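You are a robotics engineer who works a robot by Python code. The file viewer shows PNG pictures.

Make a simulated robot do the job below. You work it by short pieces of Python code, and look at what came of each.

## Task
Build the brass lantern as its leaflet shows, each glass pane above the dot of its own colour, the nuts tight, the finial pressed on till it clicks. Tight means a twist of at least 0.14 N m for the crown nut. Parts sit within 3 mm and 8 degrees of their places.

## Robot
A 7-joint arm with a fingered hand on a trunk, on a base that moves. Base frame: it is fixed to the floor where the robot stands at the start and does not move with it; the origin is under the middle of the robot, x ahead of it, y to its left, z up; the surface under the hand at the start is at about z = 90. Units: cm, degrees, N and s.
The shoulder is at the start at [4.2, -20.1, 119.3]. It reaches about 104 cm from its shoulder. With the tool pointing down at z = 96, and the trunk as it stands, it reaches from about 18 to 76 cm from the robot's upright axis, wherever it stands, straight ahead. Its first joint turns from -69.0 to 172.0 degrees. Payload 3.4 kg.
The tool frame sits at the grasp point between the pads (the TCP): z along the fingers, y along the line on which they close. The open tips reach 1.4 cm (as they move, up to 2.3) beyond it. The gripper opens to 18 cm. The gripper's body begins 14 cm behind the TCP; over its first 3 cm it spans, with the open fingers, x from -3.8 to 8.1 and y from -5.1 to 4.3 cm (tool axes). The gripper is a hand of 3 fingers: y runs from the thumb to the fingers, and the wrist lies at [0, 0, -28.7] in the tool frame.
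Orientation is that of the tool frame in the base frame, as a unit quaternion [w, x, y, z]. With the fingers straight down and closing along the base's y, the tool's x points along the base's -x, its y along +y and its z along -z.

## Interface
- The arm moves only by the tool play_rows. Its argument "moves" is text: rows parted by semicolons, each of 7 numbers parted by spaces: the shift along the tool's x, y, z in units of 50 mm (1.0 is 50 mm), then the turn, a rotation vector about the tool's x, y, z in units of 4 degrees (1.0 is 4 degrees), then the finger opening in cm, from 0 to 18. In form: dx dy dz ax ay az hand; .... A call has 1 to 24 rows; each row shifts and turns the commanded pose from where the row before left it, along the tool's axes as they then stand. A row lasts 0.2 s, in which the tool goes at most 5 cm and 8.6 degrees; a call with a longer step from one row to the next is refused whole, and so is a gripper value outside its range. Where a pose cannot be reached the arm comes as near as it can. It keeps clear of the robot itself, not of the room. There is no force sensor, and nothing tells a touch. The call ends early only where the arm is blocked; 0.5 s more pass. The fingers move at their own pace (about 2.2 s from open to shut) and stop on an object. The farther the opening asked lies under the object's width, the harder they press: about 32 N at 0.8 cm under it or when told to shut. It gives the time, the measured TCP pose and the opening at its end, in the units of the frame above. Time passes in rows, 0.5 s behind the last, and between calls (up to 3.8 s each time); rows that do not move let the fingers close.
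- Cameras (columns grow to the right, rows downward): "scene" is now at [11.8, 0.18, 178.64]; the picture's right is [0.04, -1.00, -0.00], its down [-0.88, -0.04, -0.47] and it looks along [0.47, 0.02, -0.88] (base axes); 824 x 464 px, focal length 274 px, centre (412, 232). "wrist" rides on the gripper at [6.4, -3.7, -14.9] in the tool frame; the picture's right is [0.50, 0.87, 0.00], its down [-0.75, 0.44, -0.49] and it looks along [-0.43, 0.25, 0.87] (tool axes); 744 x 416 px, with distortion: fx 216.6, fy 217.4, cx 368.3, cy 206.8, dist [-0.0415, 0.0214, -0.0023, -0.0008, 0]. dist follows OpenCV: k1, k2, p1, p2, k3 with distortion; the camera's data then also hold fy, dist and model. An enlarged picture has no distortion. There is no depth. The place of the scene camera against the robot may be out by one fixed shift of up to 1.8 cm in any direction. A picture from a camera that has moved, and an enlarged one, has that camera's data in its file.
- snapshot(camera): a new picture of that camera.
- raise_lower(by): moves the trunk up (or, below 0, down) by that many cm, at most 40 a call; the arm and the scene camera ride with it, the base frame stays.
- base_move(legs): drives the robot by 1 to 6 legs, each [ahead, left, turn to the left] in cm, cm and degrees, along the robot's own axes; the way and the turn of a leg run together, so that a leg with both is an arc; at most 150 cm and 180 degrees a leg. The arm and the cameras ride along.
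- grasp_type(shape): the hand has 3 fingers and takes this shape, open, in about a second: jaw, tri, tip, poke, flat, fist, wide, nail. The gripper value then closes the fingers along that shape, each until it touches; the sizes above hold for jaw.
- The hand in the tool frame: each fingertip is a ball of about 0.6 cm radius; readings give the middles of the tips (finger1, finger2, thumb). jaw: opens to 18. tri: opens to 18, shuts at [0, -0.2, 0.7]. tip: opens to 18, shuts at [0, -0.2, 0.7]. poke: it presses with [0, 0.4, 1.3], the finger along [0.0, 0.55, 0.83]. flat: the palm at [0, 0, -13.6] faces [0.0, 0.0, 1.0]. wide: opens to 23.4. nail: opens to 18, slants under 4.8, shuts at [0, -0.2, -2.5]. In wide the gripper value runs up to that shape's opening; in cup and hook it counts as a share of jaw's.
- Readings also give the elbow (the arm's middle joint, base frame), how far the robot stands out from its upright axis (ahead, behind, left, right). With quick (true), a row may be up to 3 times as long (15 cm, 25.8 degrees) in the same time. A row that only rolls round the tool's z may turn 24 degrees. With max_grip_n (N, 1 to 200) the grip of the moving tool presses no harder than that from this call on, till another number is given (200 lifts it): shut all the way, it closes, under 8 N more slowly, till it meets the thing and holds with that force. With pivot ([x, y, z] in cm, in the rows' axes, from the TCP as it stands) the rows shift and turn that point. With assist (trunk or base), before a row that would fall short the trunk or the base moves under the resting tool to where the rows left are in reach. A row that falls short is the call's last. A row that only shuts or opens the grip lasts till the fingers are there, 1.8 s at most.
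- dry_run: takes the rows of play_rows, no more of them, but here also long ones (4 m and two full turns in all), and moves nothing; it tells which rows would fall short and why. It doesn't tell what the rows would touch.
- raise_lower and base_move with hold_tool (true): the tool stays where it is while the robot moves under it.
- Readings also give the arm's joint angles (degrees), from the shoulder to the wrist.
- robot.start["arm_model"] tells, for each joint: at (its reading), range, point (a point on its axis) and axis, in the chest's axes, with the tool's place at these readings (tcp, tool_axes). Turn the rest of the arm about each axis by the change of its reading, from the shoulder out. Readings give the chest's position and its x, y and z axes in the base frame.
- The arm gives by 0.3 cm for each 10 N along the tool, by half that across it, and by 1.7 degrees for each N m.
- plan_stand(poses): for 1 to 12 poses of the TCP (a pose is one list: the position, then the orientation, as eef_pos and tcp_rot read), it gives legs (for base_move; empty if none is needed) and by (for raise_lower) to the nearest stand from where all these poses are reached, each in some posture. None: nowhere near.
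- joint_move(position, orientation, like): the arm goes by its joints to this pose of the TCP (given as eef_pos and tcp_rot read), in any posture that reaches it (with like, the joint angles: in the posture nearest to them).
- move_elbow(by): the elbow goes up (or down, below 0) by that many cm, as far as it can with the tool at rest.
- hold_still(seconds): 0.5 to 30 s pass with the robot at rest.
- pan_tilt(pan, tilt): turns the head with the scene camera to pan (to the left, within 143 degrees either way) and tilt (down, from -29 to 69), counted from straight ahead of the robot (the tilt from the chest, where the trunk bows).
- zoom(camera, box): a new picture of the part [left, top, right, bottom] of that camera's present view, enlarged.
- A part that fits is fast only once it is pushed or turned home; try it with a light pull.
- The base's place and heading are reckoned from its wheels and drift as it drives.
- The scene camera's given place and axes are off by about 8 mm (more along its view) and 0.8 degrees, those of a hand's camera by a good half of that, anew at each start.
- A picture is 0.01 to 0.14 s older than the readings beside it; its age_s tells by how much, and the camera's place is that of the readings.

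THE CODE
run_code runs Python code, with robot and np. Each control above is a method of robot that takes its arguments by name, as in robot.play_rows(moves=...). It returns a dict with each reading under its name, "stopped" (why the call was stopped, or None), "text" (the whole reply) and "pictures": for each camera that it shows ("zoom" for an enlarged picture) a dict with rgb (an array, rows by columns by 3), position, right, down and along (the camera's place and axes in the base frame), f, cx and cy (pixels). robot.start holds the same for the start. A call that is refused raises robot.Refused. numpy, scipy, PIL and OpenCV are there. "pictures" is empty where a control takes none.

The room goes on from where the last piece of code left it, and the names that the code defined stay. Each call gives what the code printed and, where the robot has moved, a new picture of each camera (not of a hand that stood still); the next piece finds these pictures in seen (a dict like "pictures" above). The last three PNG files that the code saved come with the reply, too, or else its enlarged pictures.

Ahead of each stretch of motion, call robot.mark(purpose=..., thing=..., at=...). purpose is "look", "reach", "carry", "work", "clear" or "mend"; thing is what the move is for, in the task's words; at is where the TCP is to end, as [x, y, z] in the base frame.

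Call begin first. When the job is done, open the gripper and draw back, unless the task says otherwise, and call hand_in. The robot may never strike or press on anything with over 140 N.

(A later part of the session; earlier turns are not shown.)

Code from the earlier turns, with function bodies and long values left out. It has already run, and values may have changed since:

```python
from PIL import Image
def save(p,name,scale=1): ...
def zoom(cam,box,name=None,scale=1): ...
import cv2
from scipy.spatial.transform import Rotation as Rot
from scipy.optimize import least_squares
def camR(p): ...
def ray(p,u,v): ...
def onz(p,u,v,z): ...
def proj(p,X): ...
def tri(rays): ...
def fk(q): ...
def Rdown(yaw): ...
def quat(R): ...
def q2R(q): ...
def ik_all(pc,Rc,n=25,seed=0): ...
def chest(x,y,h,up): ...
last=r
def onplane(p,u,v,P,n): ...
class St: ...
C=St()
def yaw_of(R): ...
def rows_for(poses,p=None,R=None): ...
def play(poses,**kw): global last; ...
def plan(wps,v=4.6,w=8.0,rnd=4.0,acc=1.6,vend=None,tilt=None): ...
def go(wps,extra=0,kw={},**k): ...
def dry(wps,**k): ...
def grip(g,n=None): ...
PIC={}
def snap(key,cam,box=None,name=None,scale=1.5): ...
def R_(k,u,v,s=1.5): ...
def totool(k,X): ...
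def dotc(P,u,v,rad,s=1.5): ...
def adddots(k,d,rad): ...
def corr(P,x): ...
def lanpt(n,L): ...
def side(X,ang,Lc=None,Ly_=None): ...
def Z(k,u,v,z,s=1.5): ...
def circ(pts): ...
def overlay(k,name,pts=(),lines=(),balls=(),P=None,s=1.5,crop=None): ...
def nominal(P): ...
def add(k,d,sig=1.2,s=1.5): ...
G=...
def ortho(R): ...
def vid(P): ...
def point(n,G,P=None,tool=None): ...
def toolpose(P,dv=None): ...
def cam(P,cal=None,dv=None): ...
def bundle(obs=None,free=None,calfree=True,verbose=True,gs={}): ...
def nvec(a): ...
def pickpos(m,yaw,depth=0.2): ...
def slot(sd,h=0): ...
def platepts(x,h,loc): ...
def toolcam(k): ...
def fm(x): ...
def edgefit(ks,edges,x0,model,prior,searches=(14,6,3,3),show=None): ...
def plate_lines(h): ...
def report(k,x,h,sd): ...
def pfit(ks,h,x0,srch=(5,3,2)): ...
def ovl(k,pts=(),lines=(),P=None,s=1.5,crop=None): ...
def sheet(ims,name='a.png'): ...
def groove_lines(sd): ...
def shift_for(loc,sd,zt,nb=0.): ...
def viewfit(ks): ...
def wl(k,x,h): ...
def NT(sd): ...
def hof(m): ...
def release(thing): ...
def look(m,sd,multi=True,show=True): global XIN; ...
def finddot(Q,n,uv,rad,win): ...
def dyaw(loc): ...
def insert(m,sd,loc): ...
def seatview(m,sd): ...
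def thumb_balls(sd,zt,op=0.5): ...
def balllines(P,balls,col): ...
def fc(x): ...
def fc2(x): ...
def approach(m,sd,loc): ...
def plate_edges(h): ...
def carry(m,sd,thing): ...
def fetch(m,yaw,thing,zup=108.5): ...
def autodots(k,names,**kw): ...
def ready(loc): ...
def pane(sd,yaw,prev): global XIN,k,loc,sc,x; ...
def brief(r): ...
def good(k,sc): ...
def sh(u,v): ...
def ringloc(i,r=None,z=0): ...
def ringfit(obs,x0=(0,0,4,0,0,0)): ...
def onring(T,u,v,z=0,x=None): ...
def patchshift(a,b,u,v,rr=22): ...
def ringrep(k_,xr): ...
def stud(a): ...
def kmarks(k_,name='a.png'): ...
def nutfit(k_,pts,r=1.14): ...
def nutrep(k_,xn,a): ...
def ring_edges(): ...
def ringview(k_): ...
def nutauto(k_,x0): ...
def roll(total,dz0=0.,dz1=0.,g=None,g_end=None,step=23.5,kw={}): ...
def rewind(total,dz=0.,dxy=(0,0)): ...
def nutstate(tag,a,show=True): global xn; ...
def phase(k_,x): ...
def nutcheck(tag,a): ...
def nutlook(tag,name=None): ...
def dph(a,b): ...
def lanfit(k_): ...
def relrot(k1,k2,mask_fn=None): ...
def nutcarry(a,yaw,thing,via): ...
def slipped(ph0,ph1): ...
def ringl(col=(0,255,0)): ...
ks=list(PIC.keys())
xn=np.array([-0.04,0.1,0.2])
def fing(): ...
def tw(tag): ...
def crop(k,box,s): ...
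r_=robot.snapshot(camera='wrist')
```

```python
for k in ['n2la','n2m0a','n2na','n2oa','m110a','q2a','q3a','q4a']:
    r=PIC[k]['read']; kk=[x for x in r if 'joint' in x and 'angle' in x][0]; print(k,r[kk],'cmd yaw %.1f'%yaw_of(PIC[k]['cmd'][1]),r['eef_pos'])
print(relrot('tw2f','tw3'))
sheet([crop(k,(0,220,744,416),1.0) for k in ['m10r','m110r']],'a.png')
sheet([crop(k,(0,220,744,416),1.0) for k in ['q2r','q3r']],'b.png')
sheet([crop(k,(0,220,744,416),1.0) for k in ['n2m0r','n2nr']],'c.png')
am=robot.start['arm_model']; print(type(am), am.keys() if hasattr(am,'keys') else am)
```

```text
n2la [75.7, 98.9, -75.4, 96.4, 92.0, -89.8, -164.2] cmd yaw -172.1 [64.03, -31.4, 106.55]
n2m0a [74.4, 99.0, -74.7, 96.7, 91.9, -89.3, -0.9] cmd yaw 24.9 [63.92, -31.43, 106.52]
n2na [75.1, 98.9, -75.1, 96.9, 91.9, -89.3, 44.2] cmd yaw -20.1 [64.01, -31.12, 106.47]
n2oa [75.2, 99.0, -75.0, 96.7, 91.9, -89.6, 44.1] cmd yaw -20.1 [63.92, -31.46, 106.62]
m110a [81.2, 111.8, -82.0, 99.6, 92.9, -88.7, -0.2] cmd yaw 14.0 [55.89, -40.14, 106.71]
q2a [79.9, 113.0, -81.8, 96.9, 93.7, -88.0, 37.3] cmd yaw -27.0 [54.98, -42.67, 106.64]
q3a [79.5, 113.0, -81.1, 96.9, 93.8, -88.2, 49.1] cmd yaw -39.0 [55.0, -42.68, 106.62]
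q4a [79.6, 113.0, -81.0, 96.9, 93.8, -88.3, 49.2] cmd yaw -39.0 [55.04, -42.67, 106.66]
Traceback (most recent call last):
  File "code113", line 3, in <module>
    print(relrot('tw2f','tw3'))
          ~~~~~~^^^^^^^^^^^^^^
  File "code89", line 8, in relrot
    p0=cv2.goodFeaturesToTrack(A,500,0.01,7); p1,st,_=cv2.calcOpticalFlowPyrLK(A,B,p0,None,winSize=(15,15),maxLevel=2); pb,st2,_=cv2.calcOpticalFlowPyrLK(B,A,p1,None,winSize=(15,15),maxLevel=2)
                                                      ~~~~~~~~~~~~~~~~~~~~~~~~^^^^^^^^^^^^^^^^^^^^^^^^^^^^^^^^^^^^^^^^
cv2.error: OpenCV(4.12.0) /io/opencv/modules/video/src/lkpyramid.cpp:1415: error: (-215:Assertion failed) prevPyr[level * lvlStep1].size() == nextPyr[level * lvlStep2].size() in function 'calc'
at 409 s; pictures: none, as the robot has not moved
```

```python
print([(k,np.asarray(PIC[k]['rgb']).shape,round(PIC[k]['f'])) for k in ['tw1','tw1f','tw2','tw2f','tw3']])
print(relrot('tw2','tw3'))
sheet([crop(k,(0,220,744,416),1.0) for k in ['m10r','m110r']],'a.png')
sheet([crop(k,(0,220,744,416),1.0) for k in ['q2r','q3r']],'b.png')
sheet([crop(k,(0,220,744,416),1.0) for k in ['n2m0r','n2nr']],'c.png')
am=robot.start['arm_model']; print(am)
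```

```text
[('tw1', (417, 744, 3), 469), ('tw1f', (416, 744, 3), 217), ('tw2', (417, 744, 3), 234), ('tw2f', (416, 744, 3), 217), ('tw3', (417, 744, 3), 234)]
motion [-0.14  -0.373  0.109 -0.049  0.14  -0.495] inliers floor 15 / 24 leaflet 122 / 134
[-0.14  -0.373  0.109 -0.049  0.14  -0.495]
{'at': [120.69, -10.05, -66.64, 68.43, 109.59, -115.16, -1.72], 'range': [[-66.0, 170.0], [-23.0, 147.0], [-147.0, 147.0], [2.0, 144.0], [-164.0, 164.0], [-115.0, 115.0], [-172.0, 172.0]], 'point': [[1.6, -12.52, 0.05], [1.6, -20.01, 0.05], [11.35, -17.99, 5.88], [33.02, -10.38, 20.32], [35.87, -0.64, 26.36], [42.33, 21.03, 37.14], [42.76, 21.03, 31.66]], 'axis': [[-0.0001, -1.0, 0.0007], [0.5133, -0.0007, -0.8582], [0.8451, 0.1748, 0.5052], [-0.4118, -0.3898, 0.8237], [-0.0063, 0.9051, 0.4252], [0.9966, -0.0293, 0.0773], [0.0773, -0.0008, -0.997]], 'slides': [False, False, False, False, False, False, False], 'tcp': [44.55, 21.01, 8.5], 'tool_axes': [[-0.997, -0.0006, -0.0773], [-0.0006, 1.0, -0.0008], [0.0773, -0.0008, -0.997]]}
at 409 s; pictures: a.png, b.png, c.png
```

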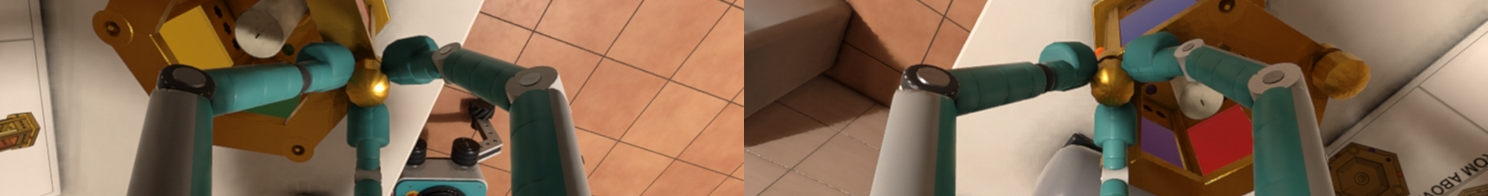

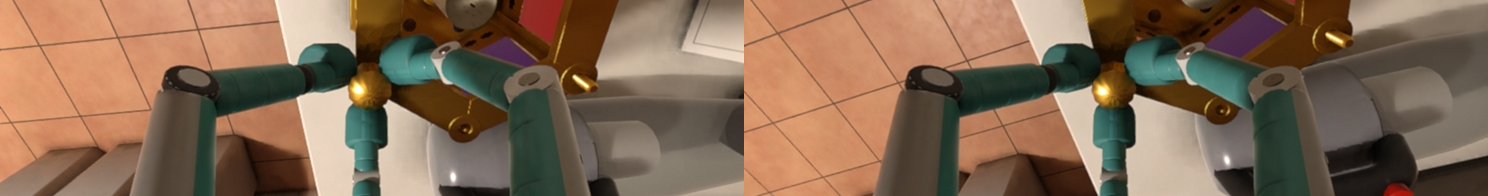

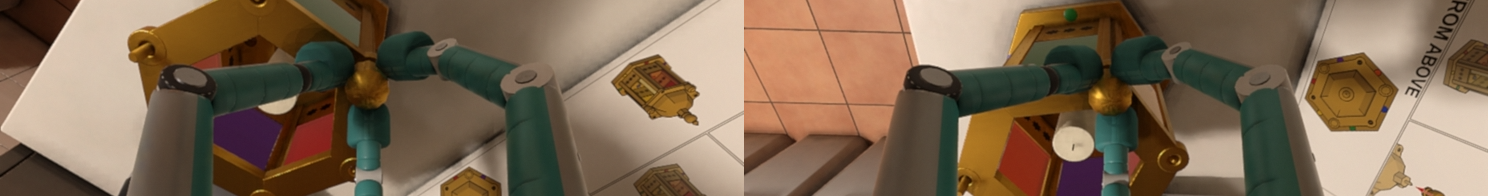

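```python
def tealmask(k):
    im=np.asarray(PIC[k]['rgb']).astype(float); return (im[...,1]>im[...,0]*1.25+2)&(im[...,2]>im[...,0]*1.15+2)
def fingerpos(k):
    m=tealmask(k); out=[]
    # finger 2: centre of the hood in row 400; thumb: top and bottom in column 230; finger 1: top and bottom in column 510
    r=np.where(m[405,250:500])[0]+250; out.append((r.min()+r.max())/2 if len(r) else np.nan)
    c=np.where(m[:330,230])[0]; out.append(c.min() if len(c) else np.nan)
    c=np.where(m[:330,440:600].any(1))[0]; out.append(c.min() if len(c) else np.nan)
    r=np.where(m[100:240,:365].any(0))[0]; out.append(r.max())
    r=np.where(m[100:240,370:].any(0))[0]+370; out.append(r.min())
    return out
for k in ['n2ha','n2ia','n2ja','n2k0a','n2k1a','n2k2a','n2la','n2m0a','n2na','m1a','m3a','m4a','m5a','m6a','m8a','m9a','m10a','m110a','q2a','q3a']:
    if k in PIC: print(k,'f2 centre, thumb top, f1 top, thumb tip, f1 tip',fingerpos(k))
```

```text
n2ha f2 centre, thumb top, f1 top, thumb tip, f1 tip [np.float64(369.5), np.int64(134), np.int64(109), np.int64(318), np.int64(422)]
n2ia f2 centre, thumb top, f1 top, thumb tip, f1 tip [np.float64(372.5), np.int64(136), np.int64(109), np.int64(318), np.int64(421)]
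n2ja f2 centre, thumb top, f1 top, thumb tip, f1 tip [np.float64(373.0), np.int64(136), np.int64(106), np.int64(320), np.int64(421)]
n2k0a f2 centre, thumb top, f1 top, thumb tip, f1 tip [np.float64(367.0), np.int64(129), np.int64(111), np.int64(319), np.int64(420)]
n2k1a f2 centre, thumb top, f1 top, thumb tip, f1 tip [np.float64(366.0), np.int64(137), np.int64(115), np.int64(318), np.int64(419)]
n2k2a f2 centre, thumb top, f1 top, thumb tip, f1 tip [np.float64(369.0), np.int64(134), np.int64(109), np.int64(320), np.int64(421)]
n2la f2 centre, thumb top, f1 top, thumb tip, f1 tip [np.float64(367.0), np.int64(139), np.int64(109), np.int64(323), np.int64(420)]
n2m0a f2 centre, thumb top, f1 top, thumb tip, f1 tip [np.float64(372.5), np.int64(139), np.int64(94), np.int64(320), np.int64(405)]
n2na f2 centre, thumb top, f1 top, thumb tip, f1 tip [np.float64(386.0), np.int64(149), np.int64(108), np.int64(333), np.int64(370)]
m1a f2 centre, thumb top, f1 top, thumb tip, f1 tip [np.float64(377.0), np.int64(139), np.int64(113), np.int64(327), np.int64(426)]
m3a f2 centre, thumb top, f1 top, thumb tip, f1 tip [np.float64(373.5), np.int64(138), np.int64(112), np.int64(323), np.int64(422)]
m4a f2 centre, thumb top, f1 top, thumb tip, f1 tip [np.float64(378.0), np.int64(147), np.int64(113), np.int64(324), np.int64(423)]
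m5a f2 centre, thumb top, f1 top, thumb tip, f1 tip [np.float64(372.0), np.int64(134), np.int64(112), np.int64(317), np.int64(419)]
m6a f2 centre, thumb top, f1 top, thumb tip, f1 tip [np.float64(372.0), np.int64(149), np.int64(112), np.int64(315), np.int64(418)]
m8a f2 centre, thumb top, f1 top, thumb tip, f1 tip [np.float64(372.0), np.int64(136), np.int64(108), np.int64(321), np.int64(425)]
m9a f2 centre, thumb top, f1 top, thumb tip, f1 tip [np.float64(369.5), np.int64(146), np.int64(115), np.int64(321), np.int64(421)]
m10a f2 centre, thumb top, f1 top, thumb tip, f1 tip [np.float64(372.5), np.int64(138), np.int64(108), np.int64(323), np.int64(419)]
m110a f2 centre, thumb top, f1 top, thumb tip, f1 tip [np.float64(380.0), np.int64(134), np.int64(96), np.int64(318), np.int64(405)]
q2a f2 centre, thumb top, f1 top, thumb tip, f1 tip [np.float64(361.0), np.int64(146), np.int64(106), np.int64(328), np.int64(410)]
q3a f2 centre, thumb top, f1 top, thumb tip, f1 tip [np.float64(376.0), np.int64(148), np.int64(109), np.int64(329), np.int64(414)]
at 409 s; pictures: none, as the robot has not moved
```

```python
for k in ['n2ha','n2ia','n2ja','n2k0a','n2k1a','n2k2a','n2la','n2m0a','n2na','n2oa','m1a','m2a','m3a','m4a','m5a','m6a','m7a','m8a','m9a','m10a','m110a','q1a','q2a','q3a','q4a']:
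    x0=np.array([-0.04,0.1,0.2]) if k not in('n2na',) else np.array([-0.35,0.2,0.1])
    o=nutauto(k,x0); ph=phase(k,o[0]); y=yaw_of(PIC[k]['cmd'][1])
    print(k,PIC[k]['read']['time'],'x',o[0],'phase %.1f'%ph[1],'score %.2f'%ph[0],'world phase %.1f'%((y+90-ph[1])%30))
print([(k,PIC[k]['read']['time'],round(PIC[k]['f'])) for k in ks if k.startswith('n1') or k.startswith('n2')])
```

```text
n2ha 311.0 x [-0.088  0.063  0.247] phase 21.0 score 0.75 world phase 17.0
n2ia 315.0 x [0.01  0.047 0.025] phase 21.0 score 0.62 world phase 21.0
n2ja 322.3 x [-0.054  0.078  0.14 ] phase 19.5 score 0.73 world phase 18.5
n2k0a 324.8 x [-0.085  0.057  0.101] phase 21.5 score 0.71 world phase 27.8
n2k1a 326.8 x [-0.123  0.09   0.06 ] phase 24.0 score 0.69 world phase 6.6
n2k2a 328.5 x [-0.038  0.093  0.084] phase 22.5 score 0.62 world phase 19.4
n2la 335.3 x [-0.088  0.122  0.034] phase 20.5 score 0.74 world phase 17.4
n2m0a 337.8 x [-0.117  0.072 -0.011] phase 3.0 score 0.67 world phase 21.9
n2na 340.2 x [-0.439  0.19  -0.153] phase 16.5 score 0.68 world phase 23.4
n2oa 341.6 x [-0.148  0.268  0.497] phase 12.0 score 0.22 world phase 27.9
m1a 362.8 x [-0.062  0.163  0.185] phase 2.5 score 0.67 world phase 24.5
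m2a 363.8 x [-0.053  0.157  0.165] phase 2.5 score 0.66 world phase 24.5
m3a 365.4 x [-0.033  0.058  0.065] phase 2.5 score 0.71 world phase 24.5
m4a 369.3 x [-0.041  0.109  0.042] phase 0.5 score 0.70 world phase 0.5
m5a 375.4 x [-0.103  0.006 -0.02 ] phase 26.5 score 0.72 world phase 0.5
m6a 379.4 x [-0.024  0.    -0.161] phase 26.0 score 0.64 world phase 5.0
m7a 384.2 x [-0.048  0.019  0.038] phase 21.0 score 0.69 world phase 6.0
m8a 385.4 x [-0.072  0.104  0.122] phase 22.0 score 0.71 world phase 5.0
m9a 389.4 x [-0.08   0.077  0.013] phase 25.0 score 0.69 world phase 6.0
m10a 395.9 x [-0.062  0.078  0.096] phase 21.5 score 0.70 world phase 5.5
m110a 398.3 x [-0.025  0.069  0.065] phase 12.5 score 0.70 world phase 1.5
q1a 404.5 x [-0.097  0.189  0.094] phase 10.5 score 0.70 world phase 22.5
q2a 406.1 x [-0.134  0.216  0.062] phase 10.5 score 0.71 world phase 22.5
q3a 407.3 x [-0.108  0.195  0.058] phase 28.5 score 0.68 world phase 22.5
q4a 408.7 x [-0.144  0.164  0.087] phase 28.5 score 0.69 world phase 22.5
[('n2h', 280.3, 1288), ('n2hw', 280.3, 351), ('n1h', 280.3, 2132), ('n2g', 283.0, 1392), ('n2a', 289.3, 1205), ('n2w', 289.3, 404), ('n2s', 289.3, 2440), ('n2r', 289.3, 531), ('n2ba', 290.9, 1205), ('n2br', 290.9, 343), ('n2bs', 290.9, 4376), ('n2ca', 294.9, 1205), ('n2cr', 294.9, 343), ('n2cs', 294.9, 4376), ('n2da', 299.8, 1205), ('n2dr', 299.8, 343), ('n2ds', 299.8, 4376), ('n2ea', 301.1, 1205), ('n2er', 301.1, 343), ('n2es', 301.1, 4376), ('n2fa', 305.1, 1205), ('n2fr', 305.1, 343), ('n2fs', 305.1, 4376), ('n2ga', 309.8, 1205), ('n2gr', 309.8, 343), ('n2gs', 309.8, 4376), ('n2ha', 311.0, 1205), ('n2hr', 311.0, 343), ('n2hs', 311.0, 4376), ('n2ia', 315.0, 1205), ('n2ir', 315.0, 343), ('n2is', 315.0, 4376), ('n2ja', 322.3, 1205), ('n2jr', 322.3, 343), ('n2js',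 322.3, 4376), ('n2k0a', 324.8, 1205), ('n2k0r', 324.8, 343), ('n2k0s', 324.8, 4376), ('n2k1a', 326.8, 1205), ('n2k1r', 326.8, 343), ('n2k1s', 326.8, 4376), ('n2k2a', 328.5, 1205), ('n2k2r', 328.5, 343), ('n2k2s', 328.5, 4376), ('n2la', 335.3, 1205), ('n2lr', 335.3, 343), ('n2ls', 335.3, 4376), ('n2m0a', 337.8, 1205), ('n2m0r', 337.8, 343), ('n2m0s', 337.8, 4376), ('n2na', 340.2, 1205), ('n2nr', 340.2, 343), ('n2ns', 340.2, 4376), ('n2oa', 341.6, 1205), ('n2or', 341.6, 343), ('n2os', 341.6, 4376), ('n1p', 354.3, 1205), ('n1q', 355.8, 1205), ('n1r', 352.6, 1288), ('n1s', 352.6, 2538), ('n1full', 352.6, 217)]
at 409 s; pictures: none, as the robot has not moved
```

```python
for k in ['n1q','m1a','m2a']:
    o=nutauto(k,np.array([-0.04,0.1,0.2])); T=toolcam(k); print(k,o[0],proj(T,o[0])[0],phase(k,o[0])[:2],fingerpos(k))
sheet([crop(k,(270,170,480,400),1.8) for k in ['n1q','m1a','m2a']],'a.png')
Qs=cam('S3')
A2=cam(PIC['A2c']|{'f':273.5,'cx':412.,'cy':232.})
ims=[]
for a in (90,210):
    uv=proj(A2,stud(a))[0]; snap('N%d'%a,'scene',[uv[0]-14,uv[1]-8,uv[0]+14,uv[1]+8])
    K=stud(a); zt=G['z']+G['H']+0.9
    ims.append(ovl('N%d'%a,s=0.9,lines=[([np.array([K[0],K[1],zt+h])+1.13*nvec(t) for t in range(0,361,10)],c) for h,c in((0.0,(0,255,0)),(1.7,(0,255,255)))]))
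sheet(ims,'b.png')
```

```text
n1q [-0.036  0.161  0.176] [376.648 291.537] (np.float32(0.637), np.float64(4.5)) [np.float64(372.5), np.int64(130), np.int64(108), np.int64(323), np.int64(427)]
m1a [-0.062  0.163  0.185] [375.859 292.705] (np.float32(0.67), np.float64(2.5)) [np.float64(377.0), np.int64(139), np.int64(113), np.int64(327), np.int64(426)]
m2a [-0.053  0.157  0.165] [375.833 292.598] (np.float32(0.664), np.float64(2.5)) [np.float64(376.5), np.int64(139), np.int64(113), np.int64(327), np.int64(426)]
at 409 s; pictures: a.png, b.png
```

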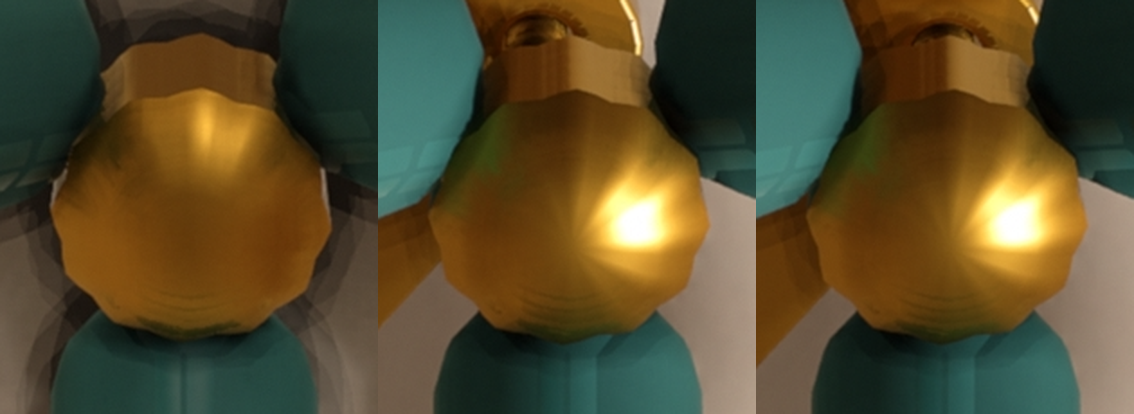

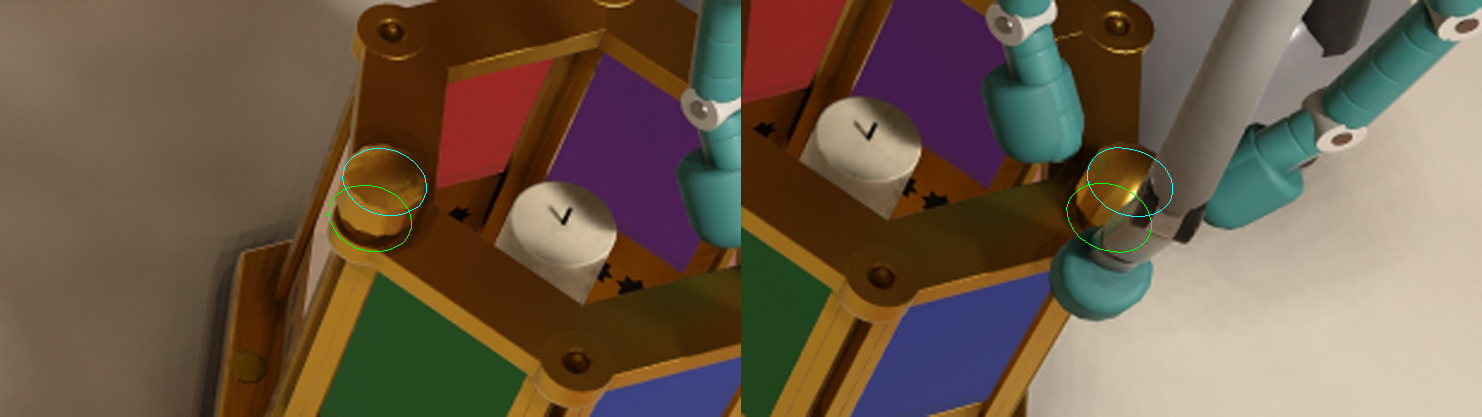

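```python
d=C.R@np.array([-0.15,0.08,0]); print(d)
robot.mark(purpose='work',thing='crown nut 2',at=[float(x) for x in C.p+d])
play([(C.p+d,C.R,3.2),(C.p+d,C.R,0)],max_grip_n=23); tw('q5')
def st(k,x0=(-0.04,0.1,0.2)):
    o=nutauto(k+'a',np.array(x0)); ph=phase(k+'a',o[0]); y=yaw_of(PIC[k+'a']['cmd'][1])
    print('  ',k,'x',o[0],'phase %.1f'%ph[1],'world phase %.1f'%((y+90-ph[1])%30),[int(v) for v in fingerpos(k+'a')])
st('q5')
y=C.yaw-22; r=play([(C.p,Rdown(y),0)]); C.yaw=y
PIC['q6i']=dict(r['pictures']['wrist'])|{'cam':'wrist','tcp':np.array(last['eef_pos']),'Rt':q2R(last['tcp_rot']),'cmd':(C.p.copy(),C.R.copy()),'read':{k:v for k,v in last.items() if k!='pictures'}} if r['pictures'] else None
tw('q6'); snap('q6f','wrist'); st('q6')
print(PIC['q6i'] and PIC['q6i'].get('age_s'),PIC['q6f'].get('age_s'))
sheet([ovl('q5a',s=1.0),ovl('q6a',s=1.0)],'a.png')
```

```text
[-0.032 -0.167  0.   ]
t 410.1 pos [54.9, -42.88, 106.57] err [-0.37  0.16 -0.15] rot [ 0.15 -0.05 -0.33] gap 1.64 stop None j7 48.9
   gap 1.64 ang [ 33.1 149.3 -89.1] r [1.54 1.23 1.31] tang 0.03
   q5 x [-0.055  0.174  0.263] phase 29.0 world phase 22.0 [367, 146, 109, 326, 420]
t 411.1 pos [54.78, -42.98, 106.71] err [-0.49  0.06 -0.01] rot [ 0.17 -0.19 -0.04] gap 1.64 stop None j7 70.7
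   gap 1.64 ang [ 10.5 118.2 -88.6] r [1.75 1.23 1.26] tang -0.61
   q6 x [0.22  0.149 0.181] phase 7.0 world phase 22.0 [404, 145, 69, 329, 403]
None 0.109
at 411 s; pictures: scene, wrist, a.png
```

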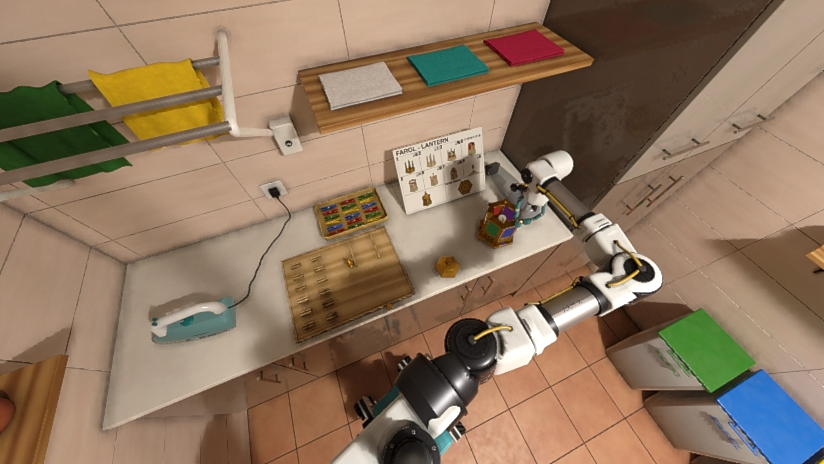

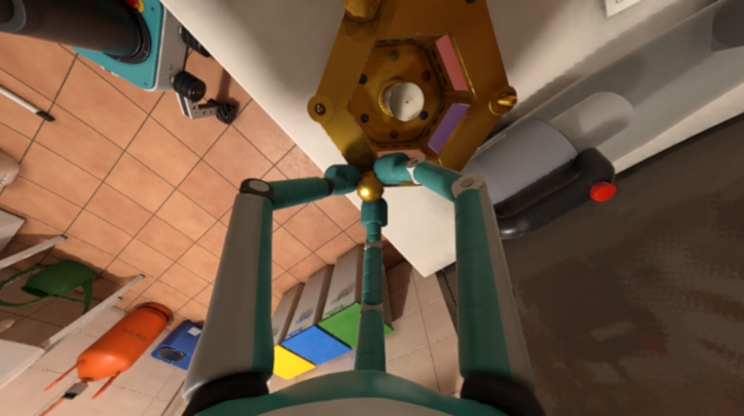

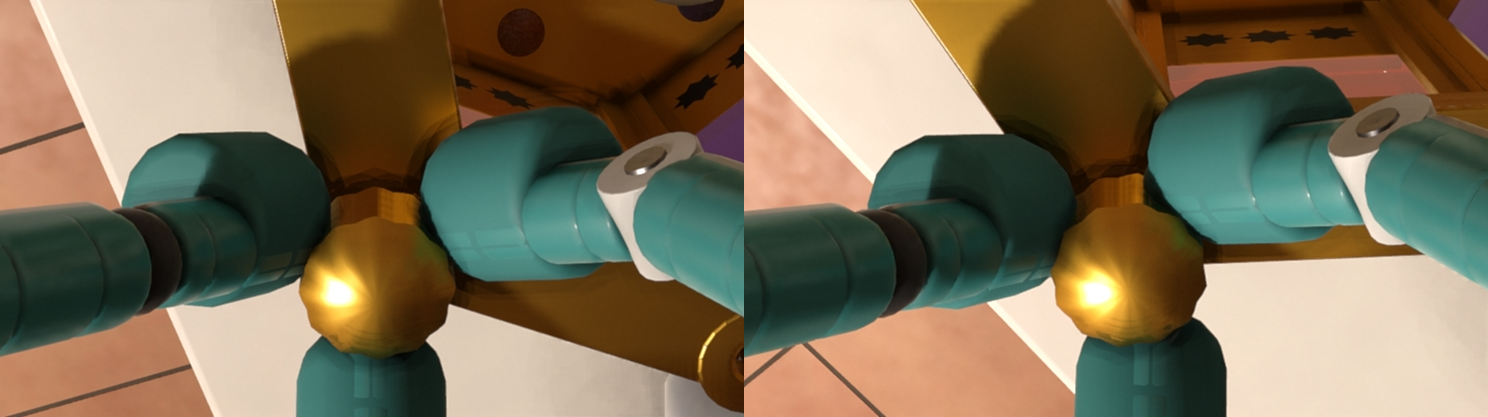

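```python
play([(C.p,C.R,3.4)]*2); tw('q7'); snap('q7f','wrist'); st('q7')
def relrot2(k1,k2):
    A=cv2.cvtColor(np.asarray(PIC[k1]['rgb']).astype(np.uint8),cv2.COLOR_RGB2GRAY); B=cv2.cvtColor(np.asarray(PIC[k2]['rgb']).astype(np.uint8),cv2.COLOR_RGB2GRAY)
    p0=cv2.goodFeaturesToTrack(A,800,0.005,6); p1,st_,_=cv2.calcOpticalFlowPyrLK(A,B,p0,None,winSize=(13,13),maxLevel=2); pb,st2,_=cv2.calcOpticalFlowPyrLK(B,A,p1,None,winSize=(13,13),maxLevel=2)
    ok=(st_[:,0]==1)&(np.linalg.norm(pb-p0,axis=2)[:,0]<0.15); a=p0[ok,0]+.5; b=p1[ok,0]+.5; Q=cam(k1); X=[];U=[];cl=[]
    zt=G['z']+G['H']+0.9; c=np.array([G['x'],G['y']]); tm=cv2.dilate((tealmask(k1)|tealmask(k2)).astype(np.uint8),np.ones((21,21)))>0
    for u,v in zip(a,b):
        if tm[int(u[1]),int(u[0])] or np.linalg.norm(u-v)<0.1: continue
        o,d=ray(Q,*u)
        if d[2]>-0.15: continue
        Xc=onz(Q,*u,90.1); ne=(Xc[0]-40)*0.988+Xc[1]*0.156; Xl=onz(Q,*u,zt); rl=np.linalg.norm(Xl[:2]-c)
        if 4.3<rl<8: X.append(Xl); cl.append(2)
        elif rl<9.5 or np.linalg.norm(Xc[:2]-c)<10: continue
        elif ne<-1: X.append(onz(Q,*u,0)); cl.append(0)
        elif ne>40 and Xc[1]>-46:
            n_=np.array([-0.93,-0.13,0.35]); P_=np.array([83.5,-27,90.1]); X.append(o+d*((P_-o)@n_)/(d@n_)); cl.append(1)
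        else: continue
        U.append(v)
    X=np.array(X);U=np.array(U); p=Q['tool'][0]
    s=least_squares(lambda x:np.r_[(proj(Q,(X-p-x[:3])@Rot.from_rotvec(np.radians(x[3:])).as_matrix()+p)-U).ravel(),x*0.1],np.zeros(6),loss='cauchy',f_scale=0.25)
    e=np.abs(s.fun[:-6]).reshape(-1,2).max(1); cl=np.array(cl); print('motion',s.x,[(int(((e<0.4)&(cl==i)).sum()),int((cl==i).sum())) for i in range(3)]); return s.x
relrot2('q6','q7'); relrot2('q6f','q7f'); relrot2('q6r','q7r'); relrot2('q3','q4'); relrot2('q4','q5')
for k in ['q5a','q6a','q7a']:
    r=PIC[k]['read']; kk=[x for x in r if 'joint' in x and 'angle' in x][0]; print(k,r[kk],r['eef_pos'],r['elbow'])
snap('S4','scene',[472,188,532,244]); print(lanfit('S4'))
```

```text
t 412.4 pos [54.99, -42.83, 106.67] err [-0.28  0.21 -0.05] rot [ 0.25 -0.53 -0.15] gap 3.53 stop None j7 70.9
   gap 3.53 ang [ 28.4 148.3 -89.8] r [2.3  2.38 2.4 ] tang -0.07
   q7 x [0.067 0.024 0.12 ] phase 6.5 world phase 22.5 [371, 119, 79, 259, 461]
motion [ 0.211  0.023  0.067 -0.09  -0.448 -0.338] [(121, 134), (0, 0), (15, 22)]
motion [ 0.201  0.028  0.065 -0.104 -0.451 -0.346] [(134, 169), (0, 0), (15, 25)]
motion [ 0.214  0.031  0.062 -0.105 -0.437 -0.372] [(61, 70), (0, 0), (21, 35)]
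motion [ 0.034  0.008  0.036  0.026  0.002 -0.077] [(101, 122), (24, 26), (29, 43)]
motion [-0.064 -0.123  0.01   0.002  0.051 -0.007] [(46, 78), (11, 13), (12, 27)]
q5a [79.5, 113.1, -81.0, 96.7, 93.9, -88.3, 48.9] [54.9, -42.88, 106.57] [17.85, -38.71, 136.77]
q6a [78.1, 113.4, -80.4, 96.8, 94.4, -87.5, 70.7] [54.78, -42.98, 106.71] [17.82, -38.6, 137.2]
q7a [78.1, 113.5, -80.3, 97.0, 94.3, -87.4, 70.9] [54.99, -42.83, 106.67] [17.7, -38.32, 137.24]
(array([-0.039,  0.055,  0.199]), 131, 0.9770992366412213, 0.5047314768295151)
at 412 s; pictures: scene, wrist, 603_zoom.png, 604_zoom.png, 606_zoom.png
```

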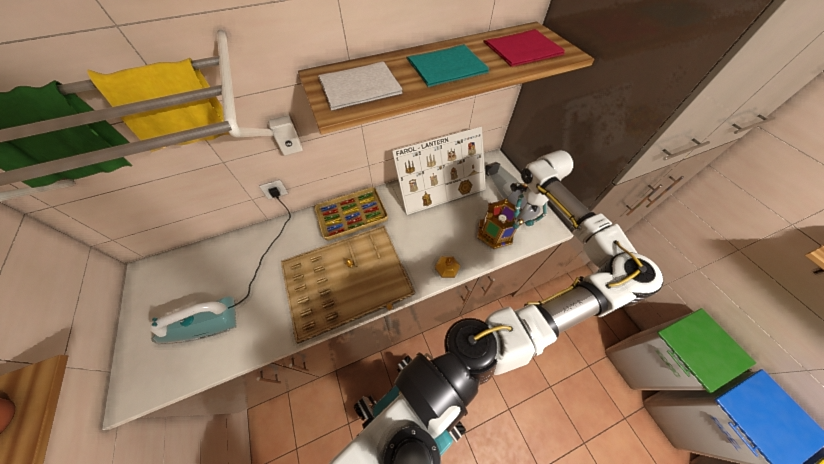

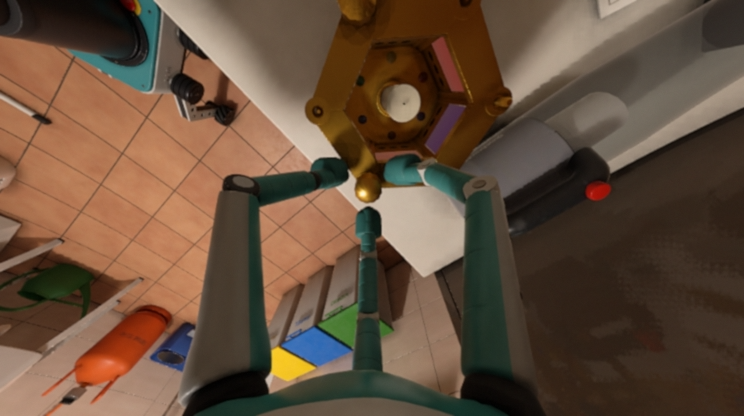

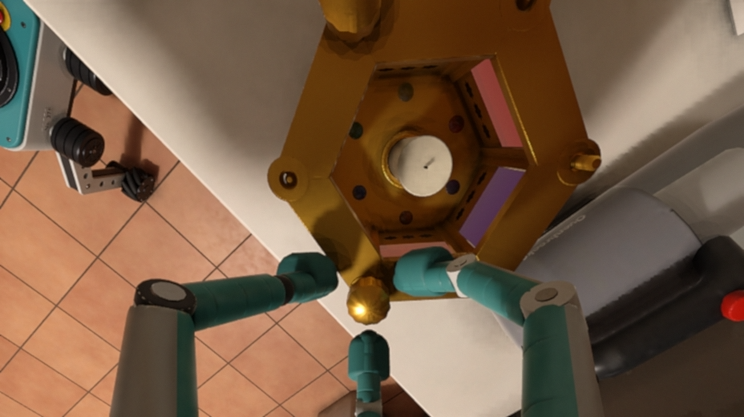

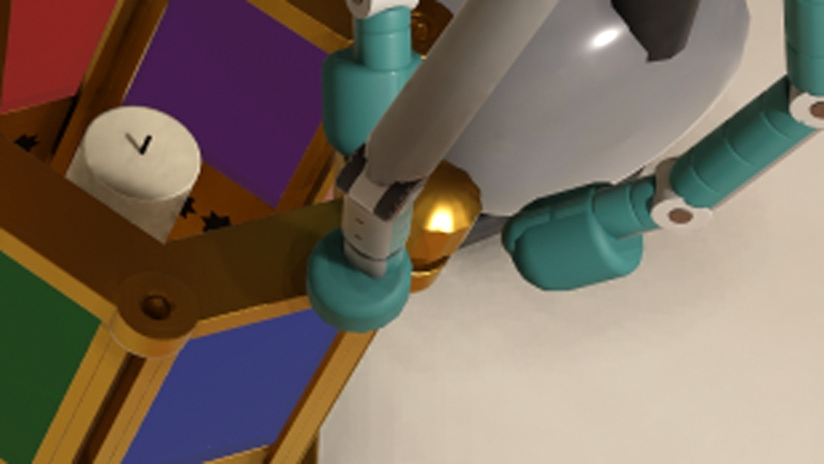

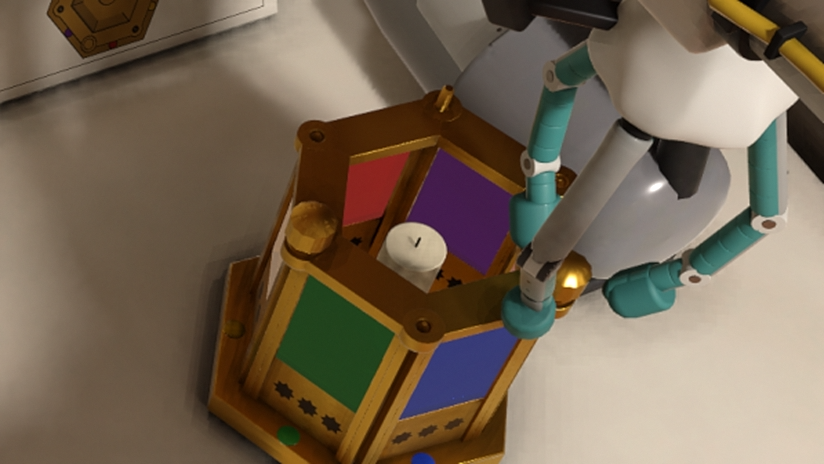

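```python
K=stud(90); y0=8.
T=np.array([K[0]+0.22,K[1]-0.17,106.68])-Rdown(y0)@np.array([0.07,-0.04,0]); print(K,T)
robot.mark(purpose='reach',thing='crown nut 1',at=[float(x) for x in T])
p0=C.p.copy()
go([(p0+[0,0,3.4],-55,3.6),(T+[0,0,3.4],y0-3,3.8),(T,y0,3.6)],rnd=[1.3,1.3],v=3.5,acc=1.2,vend=0.6)
xn=np.array([-0.04,0.1,0.2]); nutlook('r1'); nutstate('r1',90,True); st('r1')
```

```text
[ 60.673 -32.42  106.136] [ 60.943 -32.654 106.68 ]
t 415.5 pos [60.6, -32.53, 106.45] err [-0.34  0.12 -0.23] rot [ 0.02 -0.32 -0.13] gap 3.7 stop None j7 16.4
r1 view [ 0.06  -0.04   0.09   0.012 -0.043  0.011] 86 0.94 | nut in tool [-0.109  0.081  0.13 ] 32 0.75
   band top over ring 1.501 (on axis 2.029) xy off [ 0.154 -0.199] tool axis off [ 0.063 -0.103] true-cmd [-0.211  0.132 -0.133] yaw lag -0.17
   r1 x [-0.109  0.081  0.13 ] phase 29.0 world phase 9.0 [368, 117, 86, 255, 476]
at 415 s; pictures: scene, wrist, a.png
```

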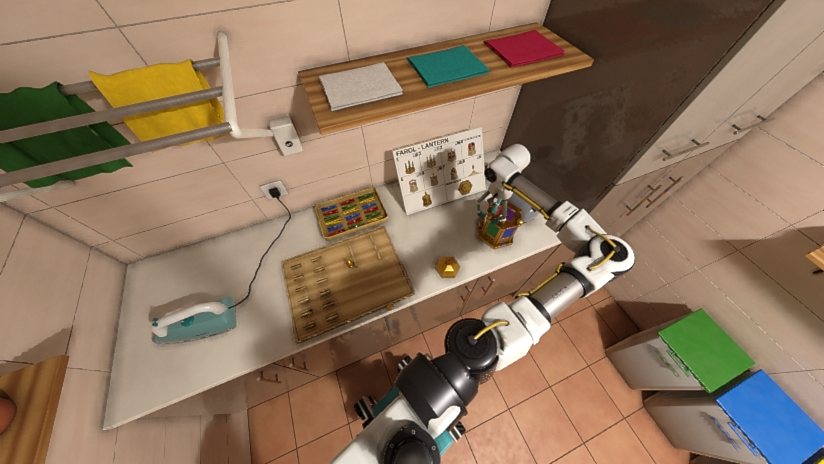

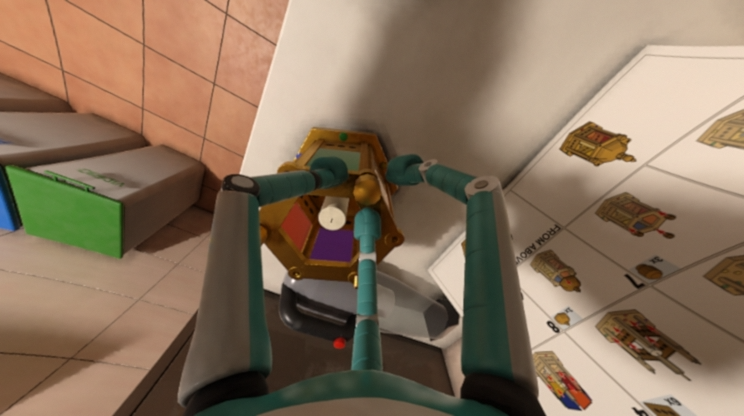

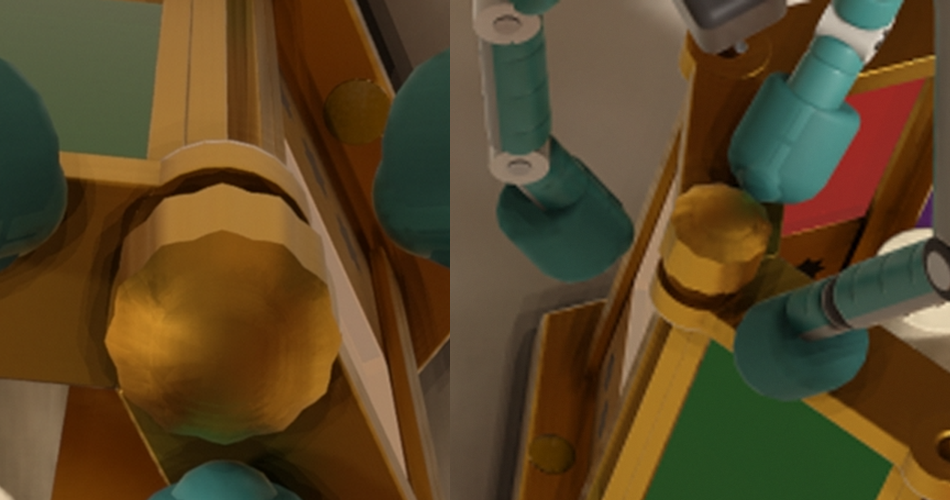

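```python
def finaltwist(tag,d_tool=(0,0),dz=0.,N=23,ang=22):
    p=C.p+C.R@np.array([d_tool[0],d_tool[1],0])+[0,0,dz]
    play([(p,C.R,3.2),(p,C.R,0)],max_grip_n=N); tw(tag+'g'); st(tag+'g')
    y=C.yaw-ang; play([(C.p,Rdown(y),0)]); C.yaw=y
    tw(tag+'l'); snap(tag+'lf','wrist'); st(tag+'l')
    play([(C.p,C.R,3.5)]); tw(tag+'o'); snap(tag+'of','wrist'); st(tag+'o')
    relrot2(tag+'l',tag+'o'); relrot2(tag+'lf',tag+'of')
    snap(tag+'S','scene',[472,188,532,244]); print(lanfit(tag+'S'))
    sheet([ovl(tag+'ga',s=1.0),ovl(tag+'la',s=1.0)],'a.png')
robot.mark(purpose='work',thing='crown nut 1',at=[float(x) for x in C.p])
finaltwist('r2',(-0.04,-0.04),0.1)
```

```text
t 417.1 pos [60.68, -32.46, 106.63] err [-0.23  0.24 -0.15] rot [ 0.1  -0.24 -0.13] gap 1.73 stop None j7 16.2
   gap 1.73 ang [ 31.4 150.1 -91.3] r [1.5  1.38 1.33] tang 0.02
   r2g x [-0.038  0.159  0.229] phase 29.0 world phase 9.0 [368, 143, 110, 323, 427]
t 418.0 pos [60.53, -32.72, 106.7] err [-0.38 -0.02 -0.08] rot [-0.02 -0.16 -0.22] gap 1.73 stop None j7 38.1
   gap 1.73 ang [  9.4 125.4 -91.3] r [1.65 1.23 1.33] tang -0.55
   r2l x [0.177 0.116 0.132] phase 8.0 world phase 8.0 [398, 143, 75, 324, 410]
t 419.4 pos [60.58, -32.39, 106.5] err [-0.33  0.31 -0.28] rot [-0.02 -0.16 -0.22] gap 3.58 stop None j7 38.2
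   gap 3.58 ang [ 27.3 149.7 -89.5] r [2.42 2.38 2.43] tang -0.06
   r2o x [-0.016  0.006  0.148] phase 7.5 world phase 8.5 [370, 118, 77, 255, 472]
motion [ 0.134  0.147  0.054  0.074  0.02  -0.173] [(25, 41), (177, 200), (17, 26)]
motion [ 0.146  0.14   0.045  0.073  0.021 -0.159] [(56, 82), (162, 182), (14, 24)]
(array([-0.045,  0.034,  0.112]), 127, 0.952755905511811, 0.5030961427131123)
at 419 s; pictures: scene, wrist, a.png
```

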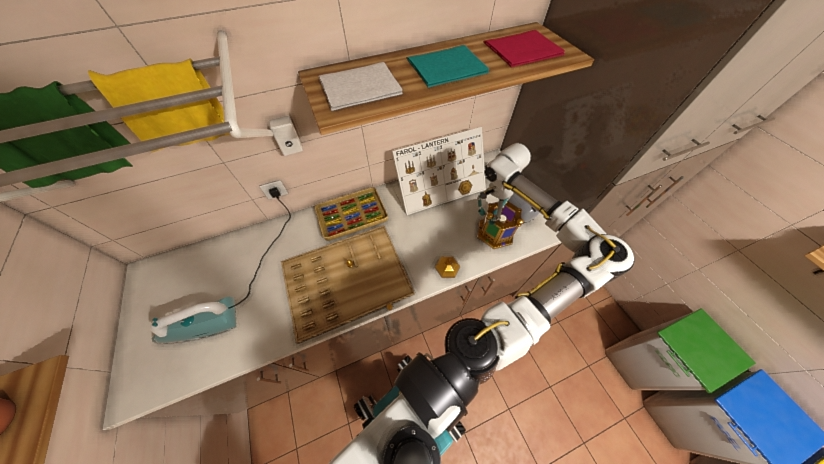

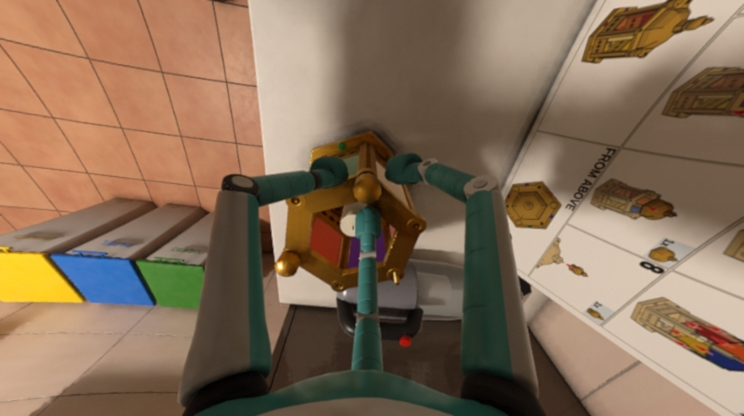

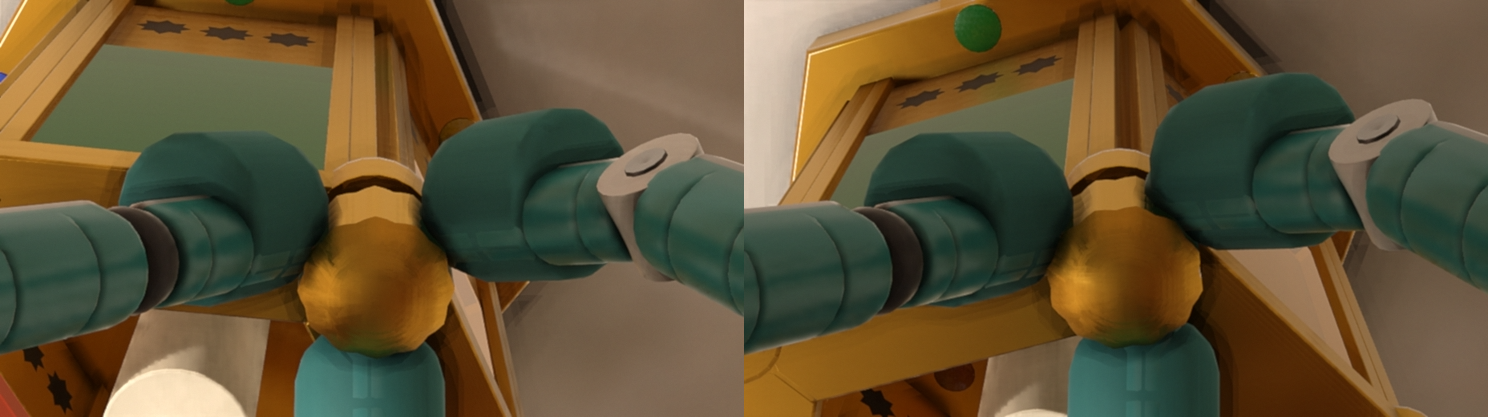

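```python
A2=cam(PIC['A2c']|{'f':273.5,'cx':412.,'cy':232.})
def szoom(key,X,w=22):
    uv=proj(A2,X)[0]; snap(key,'scene',[uv[0]-w,uv[1]-w*0.563,uv[0]+w,uv[1]+w*0.563])
szoom('Sn3',[39.5,13.5,91],24); szoom('Sdome',[50.3,-12.8,93],30); szoom('Sfin',[61.1,25.6,93],20)
sheet([ovl('Sn3',s=1.5,pts=[[39.5,13.5,91.8]])],'a.png'); sheet([ovl('Sdome',s=1.5,pts=[[50.3,-12.8,97.5]])],'b.png'); sheet([ovl('Sfin',s=1.5,pts=[[61.1,25.6,95.3]])],'c.png')
def quat(R):
    q=Rot.from_matrix(R).as_quat(); return [float(q[3]),float(q[0]),float(q[1]),float(q[2])]
for yw in (120,):
    print(robot.plan_stand(poses=[[39.5,13.5,91.9]+quat(Rdown(yw)),[39.5,13.5,97.]+quat(Rdown(yw)),[66.8,-42.4,106.7]+quat(Rdown(0))])['text'])
```

```text
legs: [[0.0, -7.5, 0.0]]
by: 0.0
at 419 s; pictures: scene, wrist, a.png, b.png, c.png
```

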